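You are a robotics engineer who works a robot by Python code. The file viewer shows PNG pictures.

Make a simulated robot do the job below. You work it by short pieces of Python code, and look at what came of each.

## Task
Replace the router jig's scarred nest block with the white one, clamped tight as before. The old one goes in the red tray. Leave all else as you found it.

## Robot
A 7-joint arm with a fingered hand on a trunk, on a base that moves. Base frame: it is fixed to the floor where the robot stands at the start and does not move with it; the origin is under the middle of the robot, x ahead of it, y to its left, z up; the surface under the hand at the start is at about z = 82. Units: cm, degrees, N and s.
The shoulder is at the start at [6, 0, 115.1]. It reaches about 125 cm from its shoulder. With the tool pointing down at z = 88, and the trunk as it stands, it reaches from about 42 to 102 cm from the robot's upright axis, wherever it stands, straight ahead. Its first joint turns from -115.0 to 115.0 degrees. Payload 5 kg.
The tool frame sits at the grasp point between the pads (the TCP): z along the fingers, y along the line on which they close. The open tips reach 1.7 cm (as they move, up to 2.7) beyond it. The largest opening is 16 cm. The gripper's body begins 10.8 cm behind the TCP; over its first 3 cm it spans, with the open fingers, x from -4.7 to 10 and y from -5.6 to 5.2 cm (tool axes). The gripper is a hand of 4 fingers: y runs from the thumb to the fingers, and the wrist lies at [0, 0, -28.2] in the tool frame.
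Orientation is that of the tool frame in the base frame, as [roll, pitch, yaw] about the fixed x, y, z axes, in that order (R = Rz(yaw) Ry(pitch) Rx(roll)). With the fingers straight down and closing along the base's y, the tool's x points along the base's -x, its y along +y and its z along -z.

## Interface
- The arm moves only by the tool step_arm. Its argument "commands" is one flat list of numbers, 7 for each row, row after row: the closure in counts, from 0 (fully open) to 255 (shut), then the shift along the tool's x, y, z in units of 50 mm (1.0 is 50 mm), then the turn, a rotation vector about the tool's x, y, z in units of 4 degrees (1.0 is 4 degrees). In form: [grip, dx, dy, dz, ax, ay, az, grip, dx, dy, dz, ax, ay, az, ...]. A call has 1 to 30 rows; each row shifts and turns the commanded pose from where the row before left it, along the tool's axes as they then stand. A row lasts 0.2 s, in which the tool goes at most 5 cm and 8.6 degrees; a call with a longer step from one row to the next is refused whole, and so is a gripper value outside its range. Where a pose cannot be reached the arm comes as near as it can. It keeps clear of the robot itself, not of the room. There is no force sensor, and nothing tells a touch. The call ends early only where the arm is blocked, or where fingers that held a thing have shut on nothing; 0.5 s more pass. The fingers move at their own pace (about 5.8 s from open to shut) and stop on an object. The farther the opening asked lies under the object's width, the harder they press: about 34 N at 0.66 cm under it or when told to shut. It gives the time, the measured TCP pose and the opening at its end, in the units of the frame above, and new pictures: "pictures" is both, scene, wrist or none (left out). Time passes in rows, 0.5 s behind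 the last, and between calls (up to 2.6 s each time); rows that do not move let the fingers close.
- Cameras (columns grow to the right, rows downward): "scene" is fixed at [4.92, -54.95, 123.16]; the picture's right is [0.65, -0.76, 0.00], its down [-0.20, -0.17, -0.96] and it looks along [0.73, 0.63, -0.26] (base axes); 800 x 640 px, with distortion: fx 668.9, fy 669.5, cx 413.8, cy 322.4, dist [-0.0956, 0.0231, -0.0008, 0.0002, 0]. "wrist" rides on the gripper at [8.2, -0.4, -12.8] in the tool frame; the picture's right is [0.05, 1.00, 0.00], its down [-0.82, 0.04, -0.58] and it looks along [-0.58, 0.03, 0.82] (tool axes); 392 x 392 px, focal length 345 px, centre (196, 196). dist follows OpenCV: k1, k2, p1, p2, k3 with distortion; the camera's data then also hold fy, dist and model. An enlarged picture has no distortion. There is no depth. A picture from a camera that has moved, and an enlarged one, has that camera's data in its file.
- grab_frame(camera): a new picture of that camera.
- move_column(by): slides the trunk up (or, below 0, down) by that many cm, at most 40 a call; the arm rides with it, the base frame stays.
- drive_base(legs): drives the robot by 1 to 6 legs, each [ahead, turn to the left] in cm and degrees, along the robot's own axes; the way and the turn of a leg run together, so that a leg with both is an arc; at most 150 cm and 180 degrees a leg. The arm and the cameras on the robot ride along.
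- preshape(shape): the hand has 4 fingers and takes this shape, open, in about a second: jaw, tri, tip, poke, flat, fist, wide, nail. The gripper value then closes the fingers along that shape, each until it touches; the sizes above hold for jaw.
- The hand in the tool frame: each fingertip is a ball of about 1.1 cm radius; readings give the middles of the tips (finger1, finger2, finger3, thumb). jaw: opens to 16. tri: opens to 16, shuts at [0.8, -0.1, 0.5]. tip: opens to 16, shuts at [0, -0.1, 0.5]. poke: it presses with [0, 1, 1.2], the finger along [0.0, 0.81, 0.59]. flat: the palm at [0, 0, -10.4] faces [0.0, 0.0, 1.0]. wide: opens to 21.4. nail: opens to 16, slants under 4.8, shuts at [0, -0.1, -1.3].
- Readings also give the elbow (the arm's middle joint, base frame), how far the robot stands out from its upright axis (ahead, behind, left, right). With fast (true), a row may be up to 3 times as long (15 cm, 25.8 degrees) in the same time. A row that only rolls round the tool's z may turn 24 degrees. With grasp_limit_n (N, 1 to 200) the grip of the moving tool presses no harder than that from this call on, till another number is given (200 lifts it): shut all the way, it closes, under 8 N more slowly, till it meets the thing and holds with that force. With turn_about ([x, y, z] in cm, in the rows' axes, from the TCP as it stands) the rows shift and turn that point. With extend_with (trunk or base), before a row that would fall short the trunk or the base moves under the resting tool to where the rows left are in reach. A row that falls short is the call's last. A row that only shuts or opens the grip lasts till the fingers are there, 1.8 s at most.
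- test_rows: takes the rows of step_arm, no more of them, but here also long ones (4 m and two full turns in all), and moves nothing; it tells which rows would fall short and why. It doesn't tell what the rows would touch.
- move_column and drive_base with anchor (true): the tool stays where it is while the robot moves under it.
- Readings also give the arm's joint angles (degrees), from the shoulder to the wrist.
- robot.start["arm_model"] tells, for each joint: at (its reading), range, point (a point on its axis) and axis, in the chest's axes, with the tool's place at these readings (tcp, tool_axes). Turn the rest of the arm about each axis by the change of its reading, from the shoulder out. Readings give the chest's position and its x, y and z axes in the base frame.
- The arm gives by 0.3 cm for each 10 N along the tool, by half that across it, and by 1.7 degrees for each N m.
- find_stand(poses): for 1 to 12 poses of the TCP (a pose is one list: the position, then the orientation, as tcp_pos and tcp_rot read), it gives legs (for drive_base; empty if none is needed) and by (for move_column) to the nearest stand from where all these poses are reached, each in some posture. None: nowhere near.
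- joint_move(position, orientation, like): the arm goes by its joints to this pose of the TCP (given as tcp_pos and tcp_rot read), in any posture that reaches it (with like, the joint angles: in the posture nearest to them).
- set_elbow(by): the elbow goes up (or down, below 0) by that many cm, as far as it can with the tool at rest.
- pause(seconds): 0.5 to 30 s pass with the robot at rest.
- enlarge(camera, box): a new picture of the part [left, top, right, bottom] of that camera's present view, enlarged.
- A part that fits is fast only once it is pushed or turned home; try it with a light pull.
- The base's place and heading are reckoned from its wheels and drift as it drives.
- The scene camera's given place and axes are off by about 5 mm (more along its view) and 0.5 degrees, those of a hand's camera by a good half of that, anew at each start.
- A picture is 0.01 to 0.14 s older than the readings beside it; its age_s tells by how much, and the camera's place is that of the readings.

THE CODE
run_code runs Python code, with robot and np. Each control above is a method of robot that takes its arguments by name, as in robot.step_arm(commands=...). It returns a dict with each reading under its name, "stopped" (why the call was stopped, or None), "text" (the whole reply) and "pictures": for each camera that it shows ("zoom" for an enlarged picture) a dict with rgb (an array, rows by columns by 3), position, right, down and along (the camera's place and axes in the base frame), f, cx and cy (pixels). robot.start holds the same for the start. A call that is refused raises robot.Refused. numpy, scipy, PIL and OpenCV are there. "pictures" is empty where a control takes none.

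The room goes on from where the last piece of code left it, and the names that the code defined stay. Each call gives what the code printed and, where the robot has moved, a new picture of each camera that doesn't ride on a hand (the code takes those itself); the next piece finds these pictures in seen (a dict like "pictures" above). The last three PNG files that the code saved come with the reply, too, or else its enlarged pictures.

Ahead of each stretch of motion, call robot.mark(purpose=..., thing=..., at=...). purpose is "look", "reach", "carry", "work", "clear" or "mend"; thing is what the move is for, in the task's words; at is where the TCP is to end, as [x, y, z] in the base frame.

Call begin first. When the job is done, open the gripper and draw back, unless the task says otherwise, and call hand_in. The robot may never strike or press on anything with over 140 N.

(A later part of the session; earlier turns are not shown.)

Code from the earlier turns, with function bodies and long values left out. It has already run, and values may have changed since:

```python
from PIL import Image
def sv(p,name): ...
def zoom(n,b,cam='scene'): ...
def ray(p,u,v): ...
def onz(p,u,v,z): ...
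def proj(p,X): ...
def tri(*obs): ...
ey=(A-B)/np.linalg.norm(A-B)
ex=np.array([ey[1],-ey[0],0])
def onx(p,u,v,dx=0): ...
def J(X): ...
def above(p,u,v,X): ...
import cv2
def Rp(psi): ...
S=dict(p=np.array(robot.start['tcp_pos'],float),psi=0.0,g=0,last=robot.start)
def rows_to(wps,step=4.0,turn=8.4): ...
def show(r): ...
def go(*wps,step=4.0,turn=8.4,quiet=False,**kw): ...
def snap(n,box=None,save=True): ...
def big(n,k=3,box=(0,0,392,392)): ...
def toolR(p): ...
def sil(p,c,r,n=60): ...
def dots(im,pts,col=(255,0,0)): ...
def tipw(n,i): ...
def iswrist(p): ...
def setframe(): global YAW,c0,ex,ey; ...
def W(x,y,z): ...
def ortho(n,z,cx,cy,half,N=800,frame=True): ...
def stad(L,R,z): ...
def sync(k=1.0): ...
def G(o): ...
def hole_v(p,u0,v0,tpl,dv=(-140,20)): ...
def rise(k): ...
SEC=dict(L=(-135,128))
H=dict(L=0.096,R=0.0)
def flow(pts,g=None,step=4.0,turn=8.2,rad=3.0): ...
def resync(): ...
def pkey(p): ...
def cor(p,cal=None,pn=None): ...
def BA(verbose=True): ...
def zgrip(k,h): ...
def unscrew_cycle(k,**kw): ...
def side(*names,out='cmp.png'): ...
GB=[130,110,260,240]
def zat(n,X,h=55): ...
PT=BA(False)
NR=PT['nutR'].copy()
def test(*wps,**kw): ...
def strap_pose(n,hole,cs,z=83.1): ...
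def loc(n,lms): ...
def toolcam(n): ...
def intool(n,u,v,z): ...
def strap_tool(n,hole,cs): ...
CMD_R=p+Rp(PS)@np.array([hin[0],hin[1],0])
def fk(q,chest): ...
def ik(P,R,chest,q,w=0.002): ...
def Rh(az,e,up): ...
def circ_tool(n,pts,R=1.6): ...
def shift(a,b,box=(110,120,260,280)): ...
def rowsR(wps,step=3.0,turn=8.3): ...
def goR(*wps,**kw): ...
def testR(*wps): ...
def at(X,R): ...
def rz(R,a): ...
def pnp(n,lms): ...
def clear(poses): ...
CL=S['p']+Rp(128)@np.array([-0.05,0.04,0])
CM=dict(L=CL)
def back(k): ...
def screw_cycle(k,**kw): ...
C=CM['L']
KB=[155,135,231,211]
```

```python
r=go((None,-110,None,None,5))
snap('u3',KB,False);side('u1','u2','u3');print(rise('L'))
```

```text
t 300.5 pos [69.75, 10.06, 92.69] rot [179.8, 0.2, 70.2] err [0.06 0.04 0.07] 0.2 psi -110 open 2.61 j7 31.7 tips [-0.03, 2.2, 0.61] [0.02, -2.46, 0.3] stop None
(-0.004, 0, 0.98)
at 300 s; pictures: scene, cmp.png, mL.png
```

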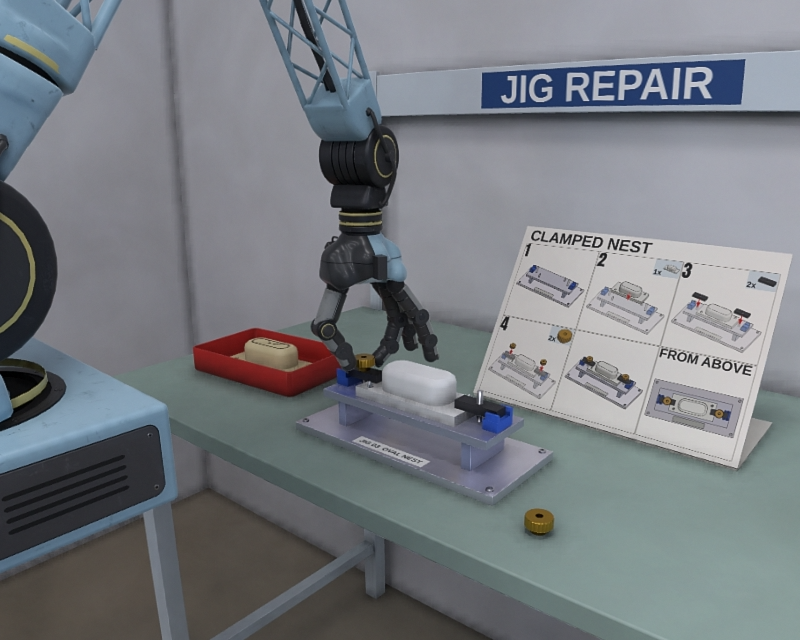

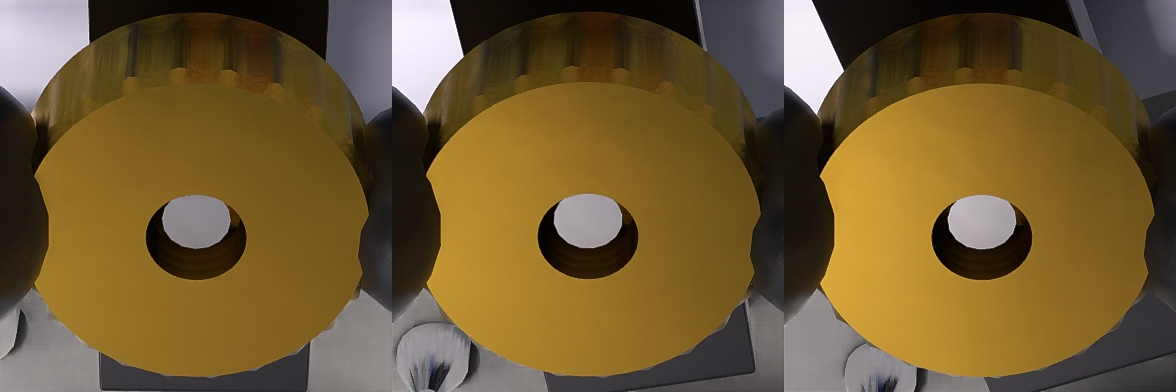

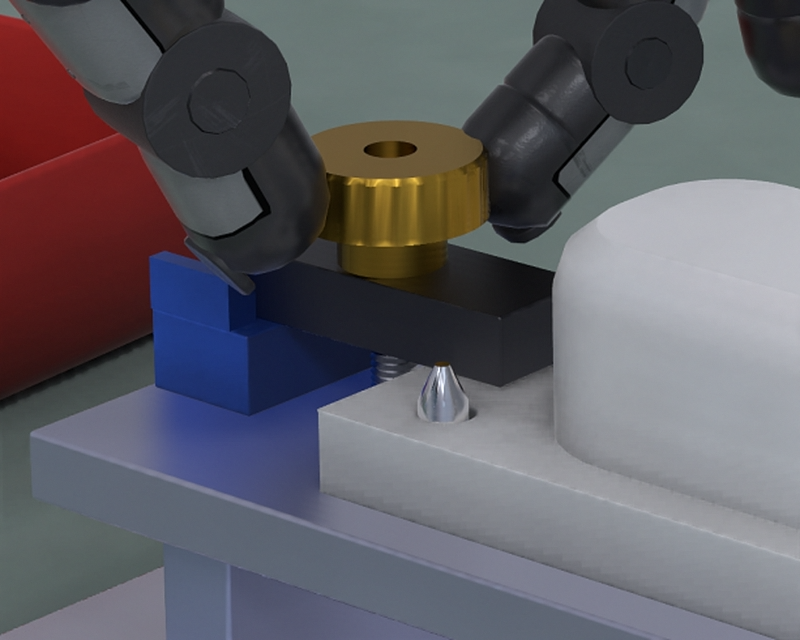

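```python
robot.mark(purpose='clear',thing='left thumb nut',at=[C[0],C[1],98])
r=go((None,None,G(4.2)),([C[0],C[1],95.5],None,None,1.5),quiet=True)
print(rise('L'))
robot.mark(purpose='reach',thing='right thumb nut on the table',at=[62,-24,83.7])
r=go(*flow([[C[0],C[1],98.5,-108],[61.95,-24.02,98.5,-90],[61.95,-24.02,86.5,-88.3]],step=3.8))
big('rn',2,(90,60,310,280));
```

```text
(-0.003, 0, 0.99)
t 305.7 pos [61.95, -24.13, 86.75] rot [-180.0, 0.1, 91.3] err [ 0.   -0.11  0.25] -0.4 psi -88.3 open 4.19 j7 -29.5 tips [0.01, 3.3, 0.56] [0.01, -3.38, 0.39] stop None
at 306 s; pictures: scene, mL.png, rn.png
```

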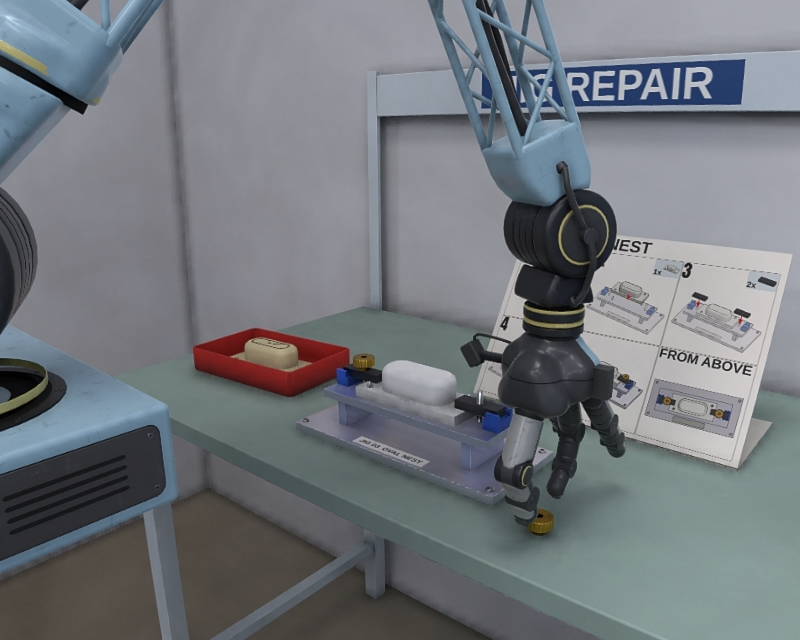

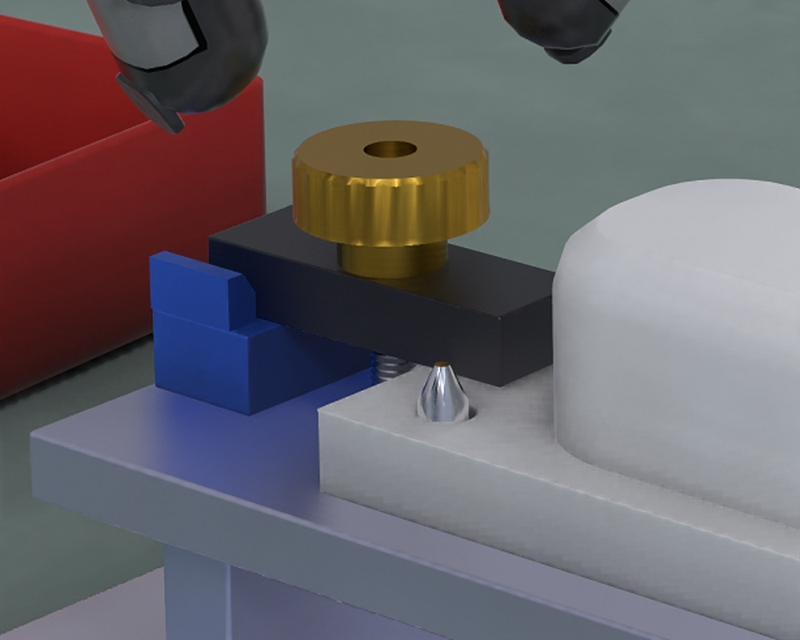

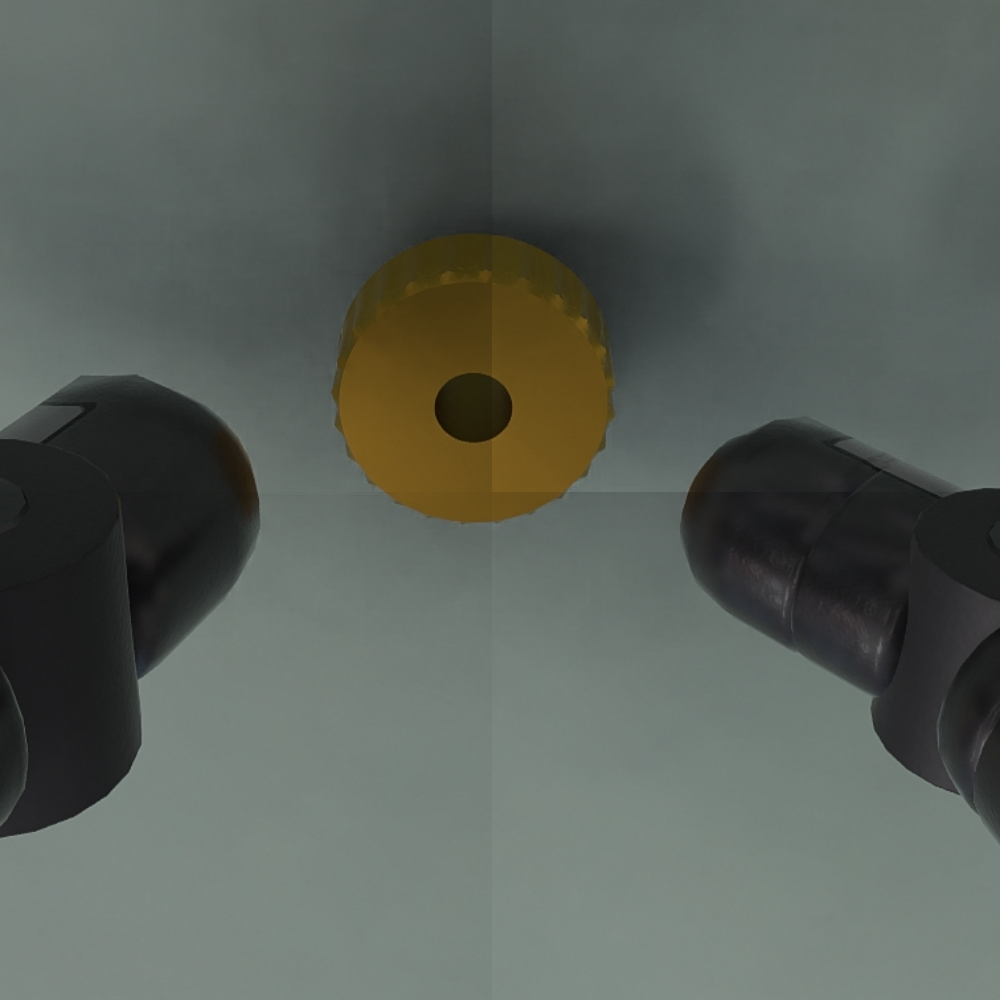

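```python
X=intool('rn',473.5,408,2.83);print(X, intool('h3',191,224.5,-0.3))
t=S['p']+Rp(S['psi'])@np.array([X[0],X[1]+0.04,0])
r=go(([t[0],t[1],84.5],None,None,1.0),([t[0],t[1],83.55],None,None,0.5),(None,None,255),grasp_limit_n=20)
snap('v1',GB,False)
robot.mark(purpose='carry',thing='right thumb nut onto its stud',at=[NR[0],NR[1],93])
r=go((S['p']+[0,0,0.6],None,None,0.3))
snap('v2',GB,False)
r=robot.pause(seconds=0.8);S['last']=r
snap('v3',GB,False);side('h3','v1','v2','v3');print(shift('v1','v2'),shift('v2','v3'));zat('t2',[62,-24,84]);
```

```text
[-0.012 -0.012  2.83 ] [-0.088 -0.026 -0.3  ]
t 308.5 pos [61.92, -24.07, 83.83] rot [-179.7, 0.1, 91.5] err [-0.06 -0.04  0.28] -0.2 psi -88.3 open 2.8 j7 -29.2 tips [-0.1, 2.15, 0.6] [0.05, -2.61, 0.26] stop None
t 309.2 pos [61.93, -24.01, 84.26] rot [-180.0, 0.1, 91.3] err [-0.05  0.02  0.11] -0.4 psi -88.3 open 2.79 j7 -29.4 tips [-0.1, 2.15, 0.6] [0.05, -2.61, 0.26] stop None
((0.23742743617151518, -0.01773225557855085), 0.9809118932088217) ((-0.021352644098200813, 0.03144564140453099), 0.9837937140464783)
at 310 s; pictures: scene, cmp.png, t2.png
```

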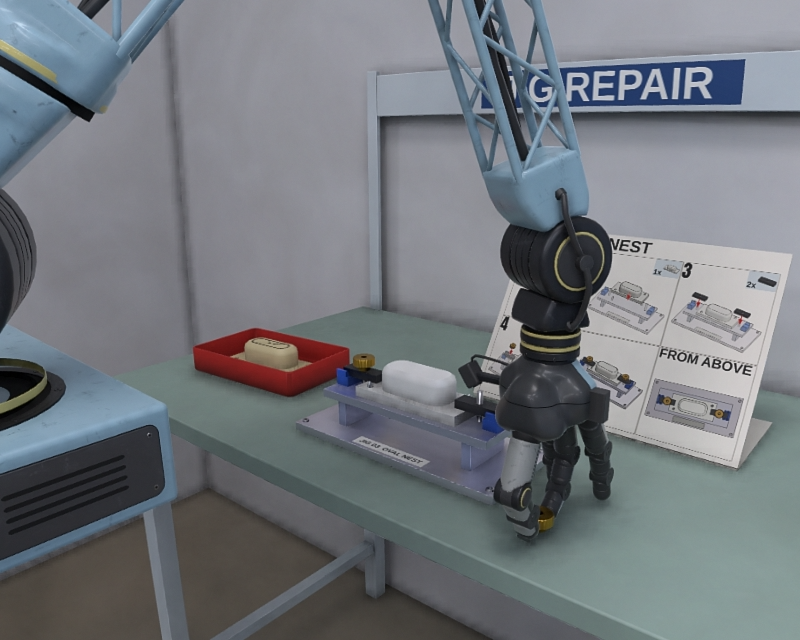

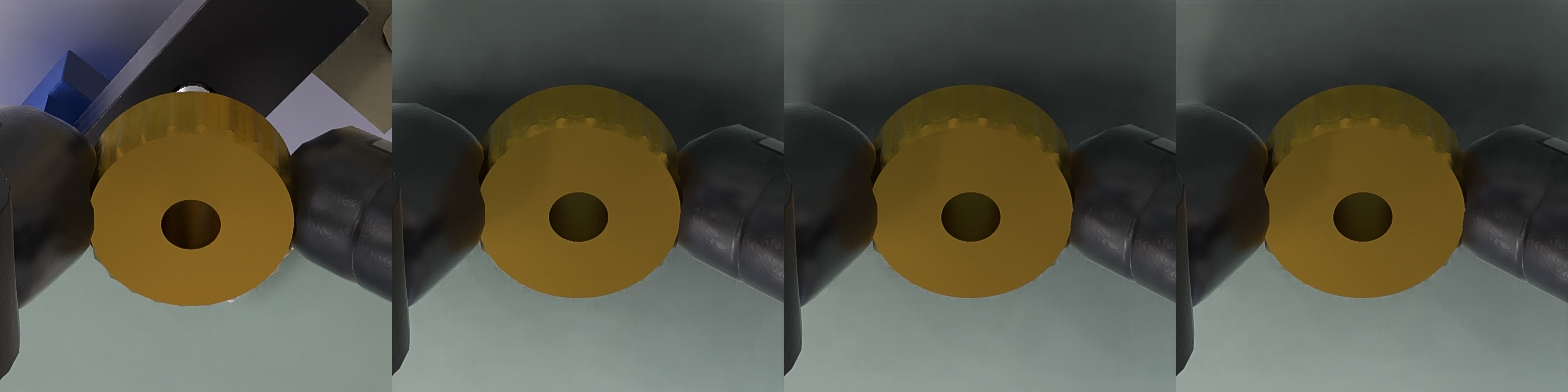

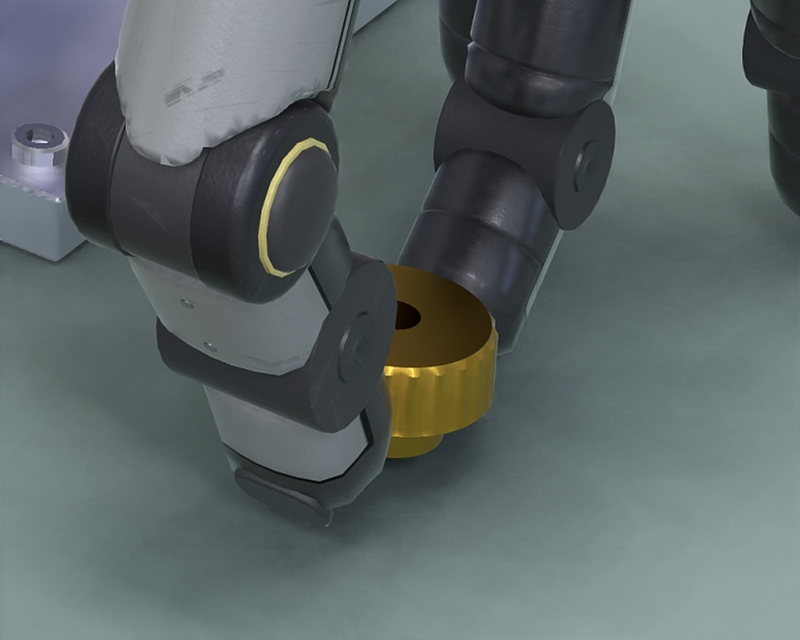

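```python
hin=intool('v3',186.5,217,-0.05);print(hin)
t=CMD_R-Rp(-88.3)@np.array([hin[0],hin[1],0]);p=S['p'].copy()
r=go(([p[0],p[1],85.2],None,None),*flow(([p[0],p[1],85.2,-88.3],[p[0],p[1],97,-88.3],[t[0],t[1],97,-88.3],[t[0],t[1],95.4,-88.3]),step=2.2),([t[0],t[1],94.6],None,None))
big('rni',2,(70,20,330,280));zoom('n1',[435,352,525,424]);
```

```text
[-0.123 -0.093 -0.05 ]
t 313.5 pos [70.23, -10.01, 94.57] rot [-180.0, 0.1, 91.3] err [-0.06 -0.01 -0.03] -0.4 psi -88.3 open 2.79 j7 -10.8 tips [-0.1, 2.15, 0.6] [0.05, -2.61, 0.26] stop None
at 313 s; pictures: scene, rni.png, n1.png
```

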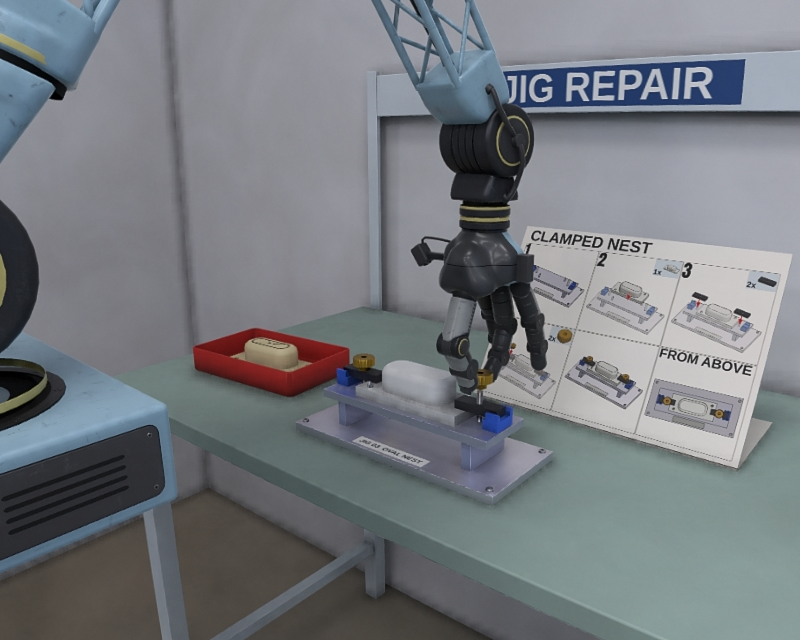

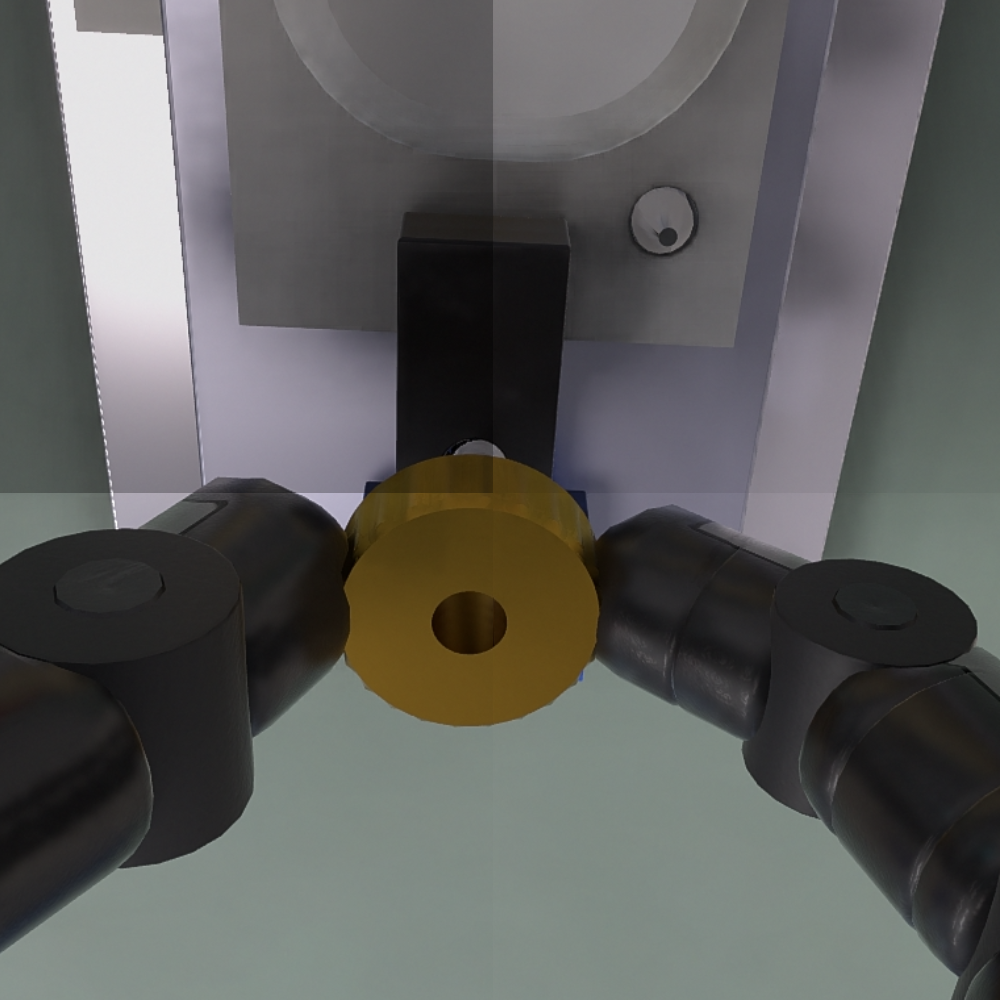

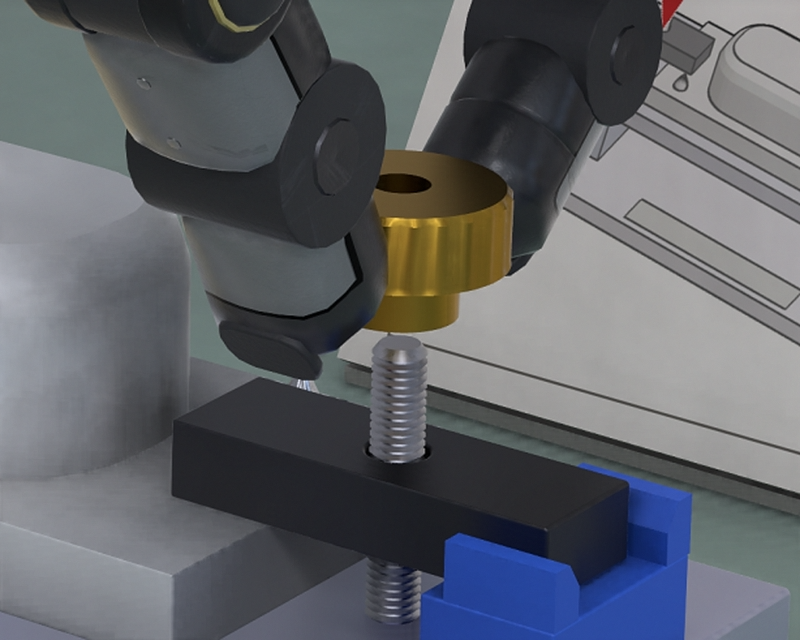

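```python
c=loc('rni',[(PT['pinR'],668,237)])
X,e=tri((c,469.5,623),(cor('n1'),401.5,183.5));print(X,e,J(X))
d=PT['studR']-X;d[2]=0;print(d);assert np.linalg.norm(d)<0.3
p=S['p']+d;drop=X[2]-93.15;print(drop)
r=go((p-[0,0,0.25],None,None),(p-[0,0,drop],None,None,0.28))
snap('v4',GB,False);side('v3','v4');print(shift('v3','v4'),rise('R'))
```

```text
cam shift [ 0.05 -0.01  0.  ]
[ 70.24 -10.02  94.77] [0.01, 0.01] [-0.07 -9.99 94.77]
[ 0.057 -0.005  0.   ]
1.6199999999999903
t 315.1 pos [70.26, -9.95, 93.15] rot [179.9, 0.1, 91.3] err [-0.09  0.05  0.17] -0.4 psi -88.3 open 2.79 j7 -10.8 tips [-0.1, 2.15, 0.6] [0.05, -2.61, 0.26] stop None
((-0.7249351695083988, -0.06554699723510282), 0.7799876565933228) (0.501, 1, 0.73)
at 315 s; pictures: scene, cmp.png, mR.png
```

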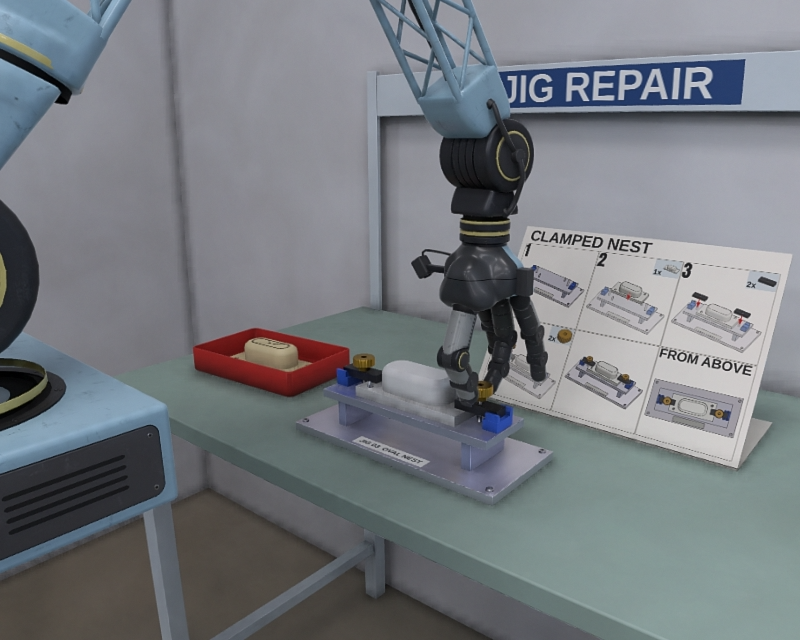

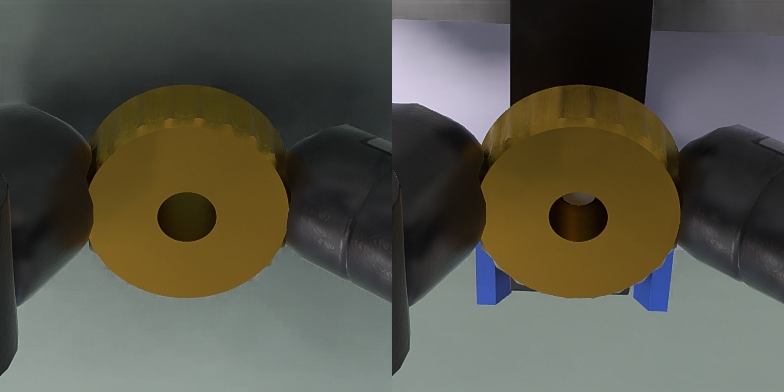

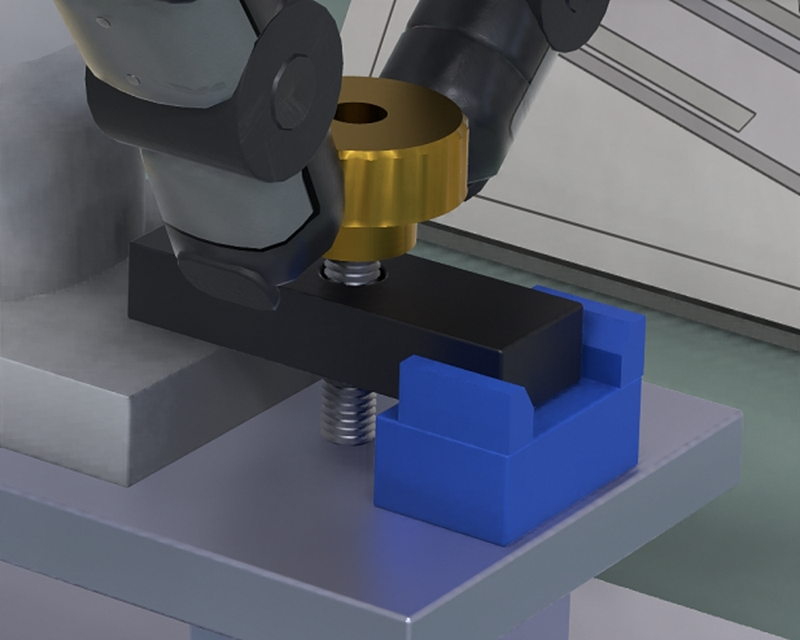

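```python
CR=S['p']+Rp(S['psi'])@np.array([-0.08,-0.08,0]);CM['R']=CR;print(CR)
robot.mark(purpose='work',thing='right thumb nut: screw down',at=[CR[0],CR[1],92.7])
r=go(([CR[0],CR[1],S['p'][2]-0.17],None,G(2.45)),(None,-305,None,None,23.95))
m=rise('R');print(m);H['R']=m[0]
def back(k):
    C=CM[k];a,b=SEC[k];z=max(92.62,92.65+H[k]-0.27)
    return [(None,None,G(3.8)),([C[0],C[1],93.1],None,None),(None,b,None,None,23.95),([C[0],C[1],z],None,None)]
if m[2]>0.8 and m[0]<0.46:
    for i in range(4):
        if not screw_cycle('R'): break
snap('g1',GB);
```

```text
[ 70.271 -10.083  92.98 ]
t 317.8 pos [70.27, -9.95, 92.93] rot [179.8, -0.1, -125.6] err [-0.    0.13  0.12] -0.6 psi -305 open 2.79 j7 165.6 tips [0.04, 2.2, 0.54] [0.03, -2.6, 0.43] stop None
(0.426, 1, 0.9)
325.7 expected 0.335 measured (0.335, 1, 0.91) [70.29, -10.0, 92.81] [179.7, -0.1, -125.2] 2.78 164.1
333.8 expected 0.244 measured (0.245, 0, 0.92) [70.35, -9.9, 92.79] [-180.0, 0.1, -125.5] 2.69 163.4
341.8 expected 0.154 measured (0.154, 0, 0.94) [70.34, -9.94, 92.56] [179.8, -0.1, -125.3] 2.81 162.9
349.8 expected 0.063 measured (0.063, 0, 0.97) [70.31, -10.06, 92.64] [180.0, 0.0, -125.1] 2.63 162.0
at 350 s; pictures: scene, mR.png, g1.png
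```

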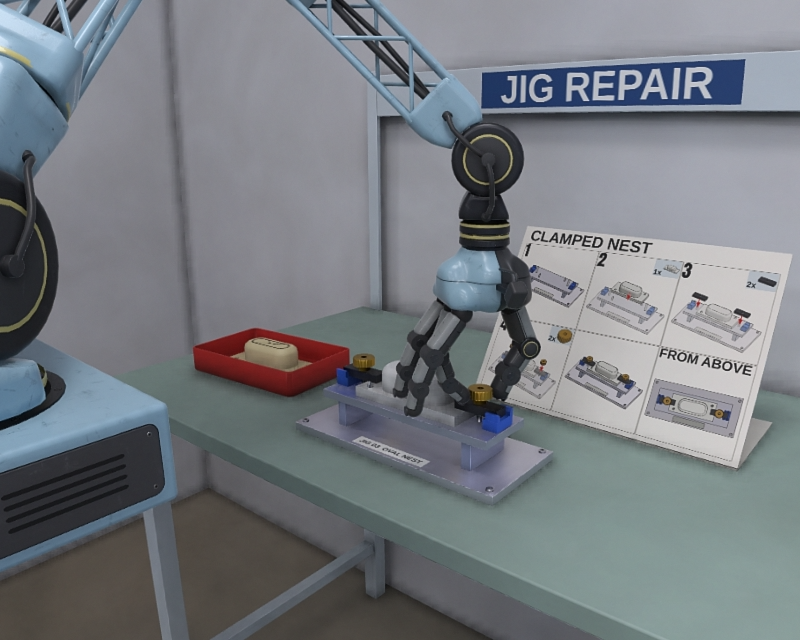

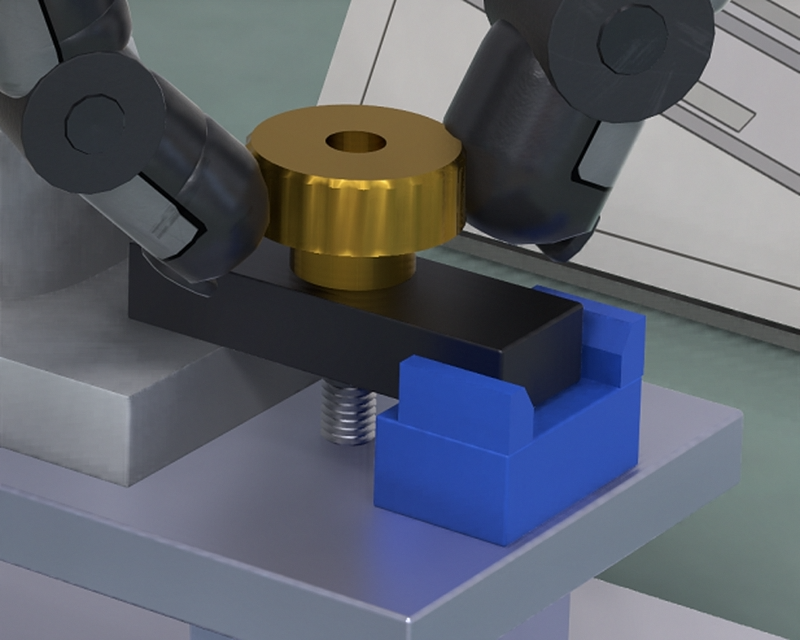

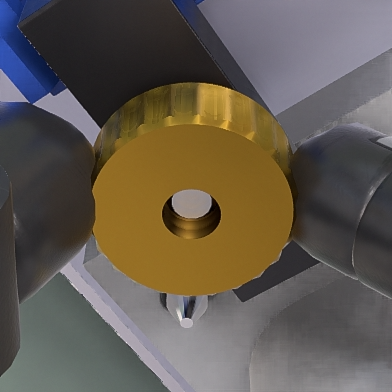

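```python
robot.mark(purpose='work',thing='right thumb nut: tighten',at=[CR[0],CR[1],92.65])
C=CR
r=go((None,None,G(3.8)),([C[0],C[1],93.1],None,None),(None,-95,None,None,23.95),([C[0],C[1],92.62],None,None),(None,None,255),(None,-245,None,None,20),grasp_limit_n=200)
snap('u1',KB,False)
r=go((None,-275,None,None,8),(None,-291,None,None,5.5))
snap('u2',KB,False);side('u1','u2');print(rise('R'))
```

```text
t 356.6 pos [70.22, -9.95, 92.69] rot [179.7, 0.2, -65.3] err [-0.05  0.13  0.07] -0.3 psi -245 open 2.56 j7 112.9 tips [-0.03, 2.31, 0.59] [-0.04, -2.41, 0.34] stop None
t 358.3 pos [70.27, -9.95, 92.7] rot [179.7, 0.1, -111.3] err [-0.    0.13  0.08] -0.3 psi -291 open 2.56 j7 149.9 tips [-0.03, 2.31, 0.59] [-0.04, -2.41, 0.34] stop None
(-0.004, 0, 0.98)
at 358 s; pictures: scene, cmp.png, mR.png
```

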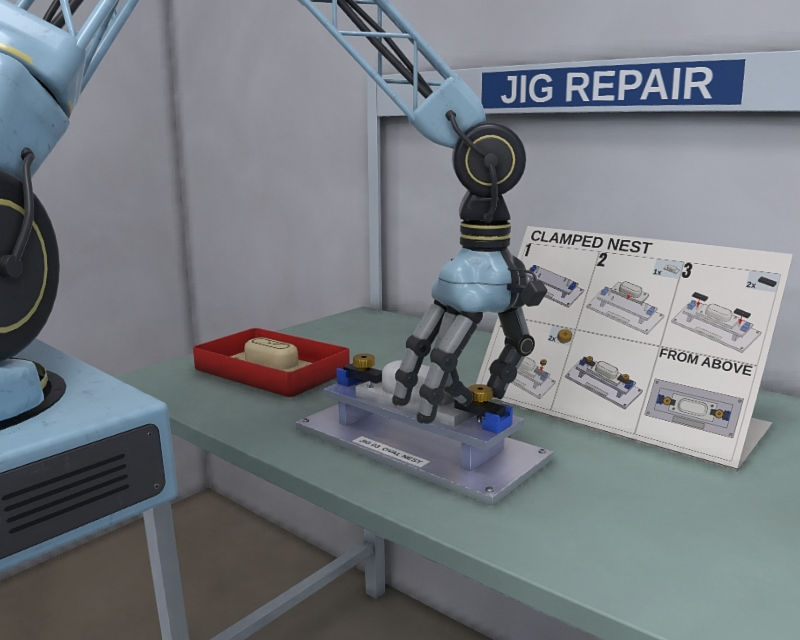

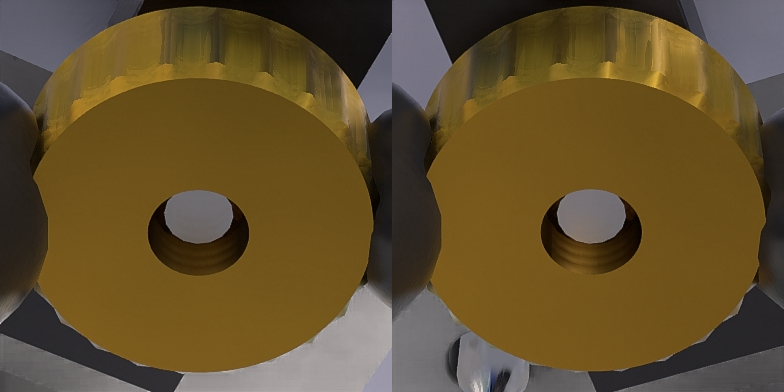

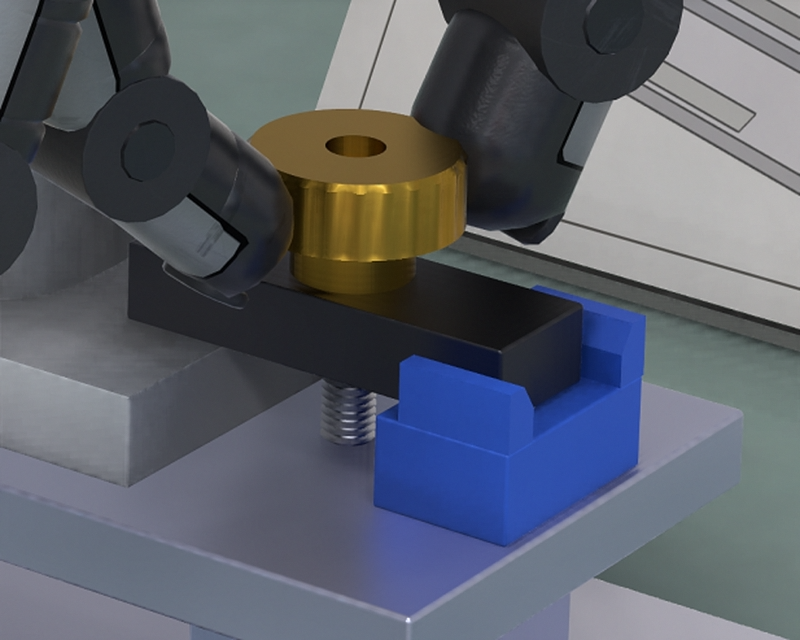

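```python
snap('g2',GB,False)
from scipy.ndimage import map_coordinates,gaussian_filter
def cmdcam(n,C,z,psi):
    t=toolcam(n);R=Rp(psi);c=dict(t);P=np.array([C[0],C[1],z]);c.update(position=P+R@t['position'],right=R@t['right'],down=R@t['down'],along=R@t['along']);return c
def orth(c,C,z,half=4.2,N=560):
    t=(np.arange(N)+.5)/N*2*half-half;U,V=np.meshgrid(t,t)
    X=np.array([C[0],C[1],z])+U[...,None]*ex-V[...,None]*ey
    q=proj(c,X.reshape(-1,3)).reshape(N,N,2).astype(np.float32)-.5
    return cv2.remap(np.array(c['rgb'],np.uint8),q[...,0],q[...,1],cv2.INTER_CUBIC)
O1=orth(cmdcam('g1',CR,92.7,-305),CR,90.72);O2=orth(cmdcam('g2',CR,92.7,-291),CR,90.72)
Image.fromarray(np.clip(255*(np.hstack([O1,O2])/255.)**.6,0,255).astype(np.uint8)).save('o.png')
```

```text
at 358 s; pictures: o.png
```

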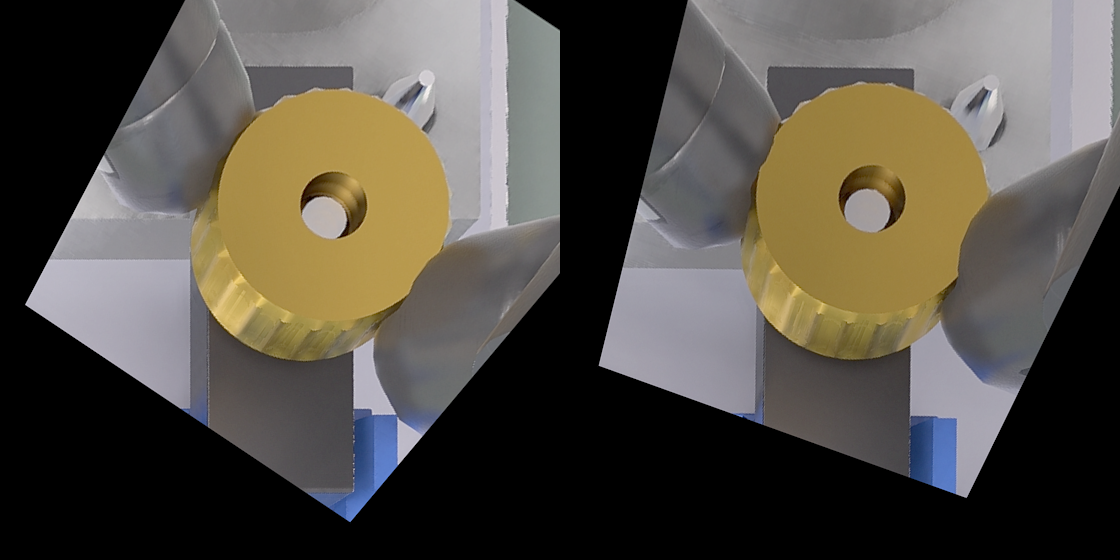

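```python
robot.mark(purpose='clear',thing='right thumb nut and the jig',at=[62,-10,112])
r=go((None,None,G(4.4)),([CR[0],CR[1],96],None,None,1.7),*flow(([CR[0],CR[1],96,-291],[CR[0],CR[1],103,-291],[62,-10,112,-291]),0,step=2.0))
print(rise('L'),rise('R'))
zoom('fin_jig',[290,320,560,536]);zoom('fin_tray',[180,290,360,434]);big('fin_w');
```

```text
t 362.4 pos [62.04, -10.08, 112.12] rot [-179.9, 0.2, -111.1] err [ 0.04 -0.08  0.12] -0.1 psi -291.0 open 15.96 j7 156.4 tips [0.04, 9.13, 0.71] [-0.05, -9.38, 0.33] stop None
(-0.003, 0, 0.99) (-0.003, 0, 0.99)
at 362 s; pictures: scene, fin_jig.png, fin_tray.png, fin_w.png
```

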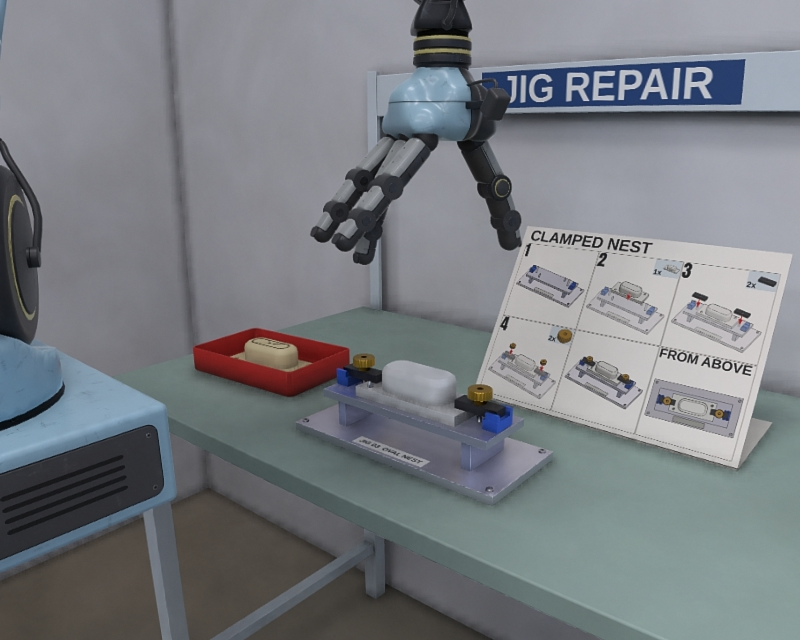

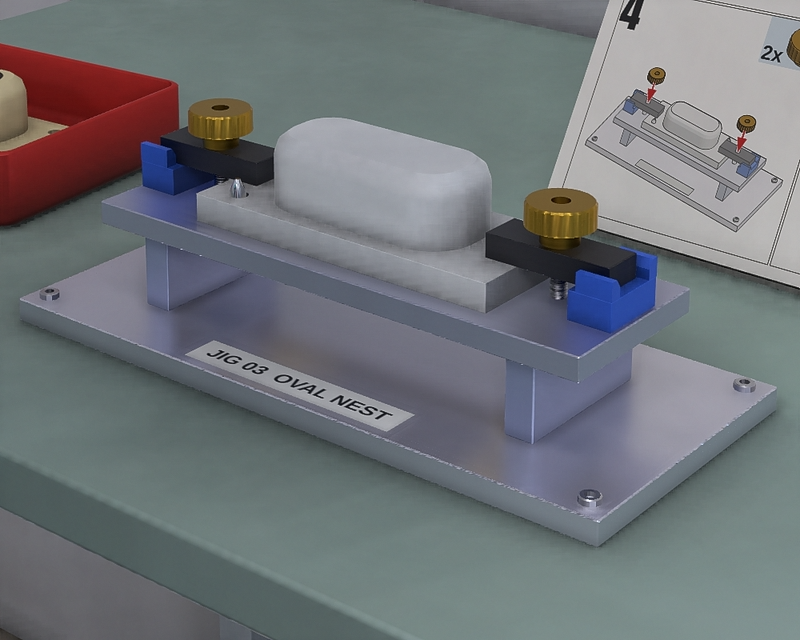

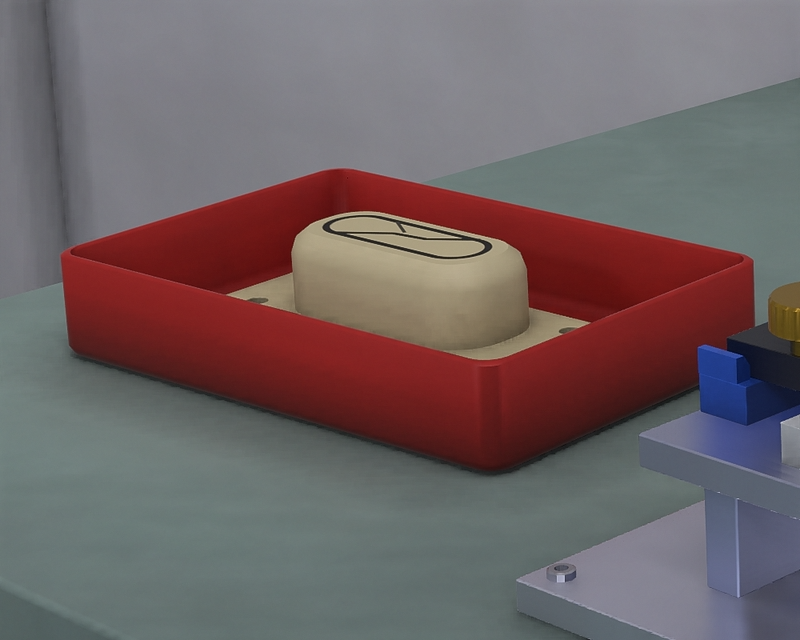

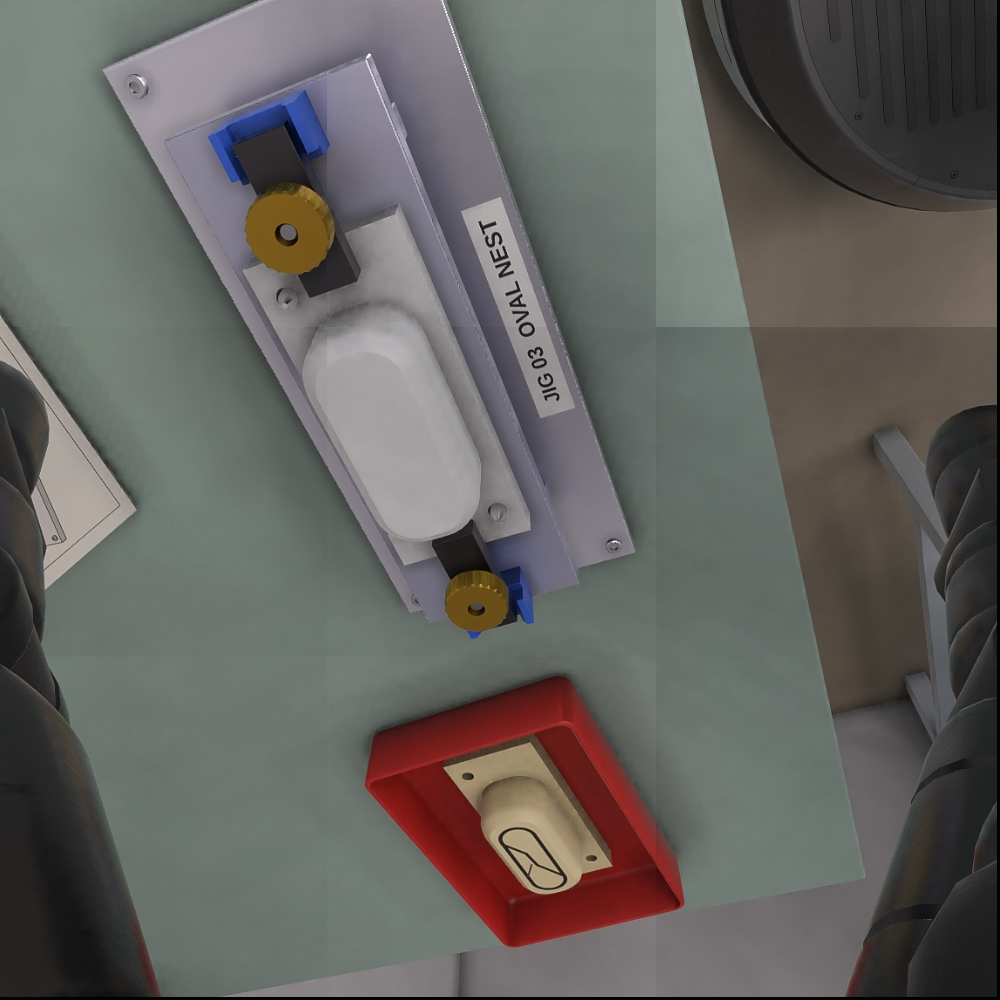

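Request:
hand_in()

```text
Handed in.
```

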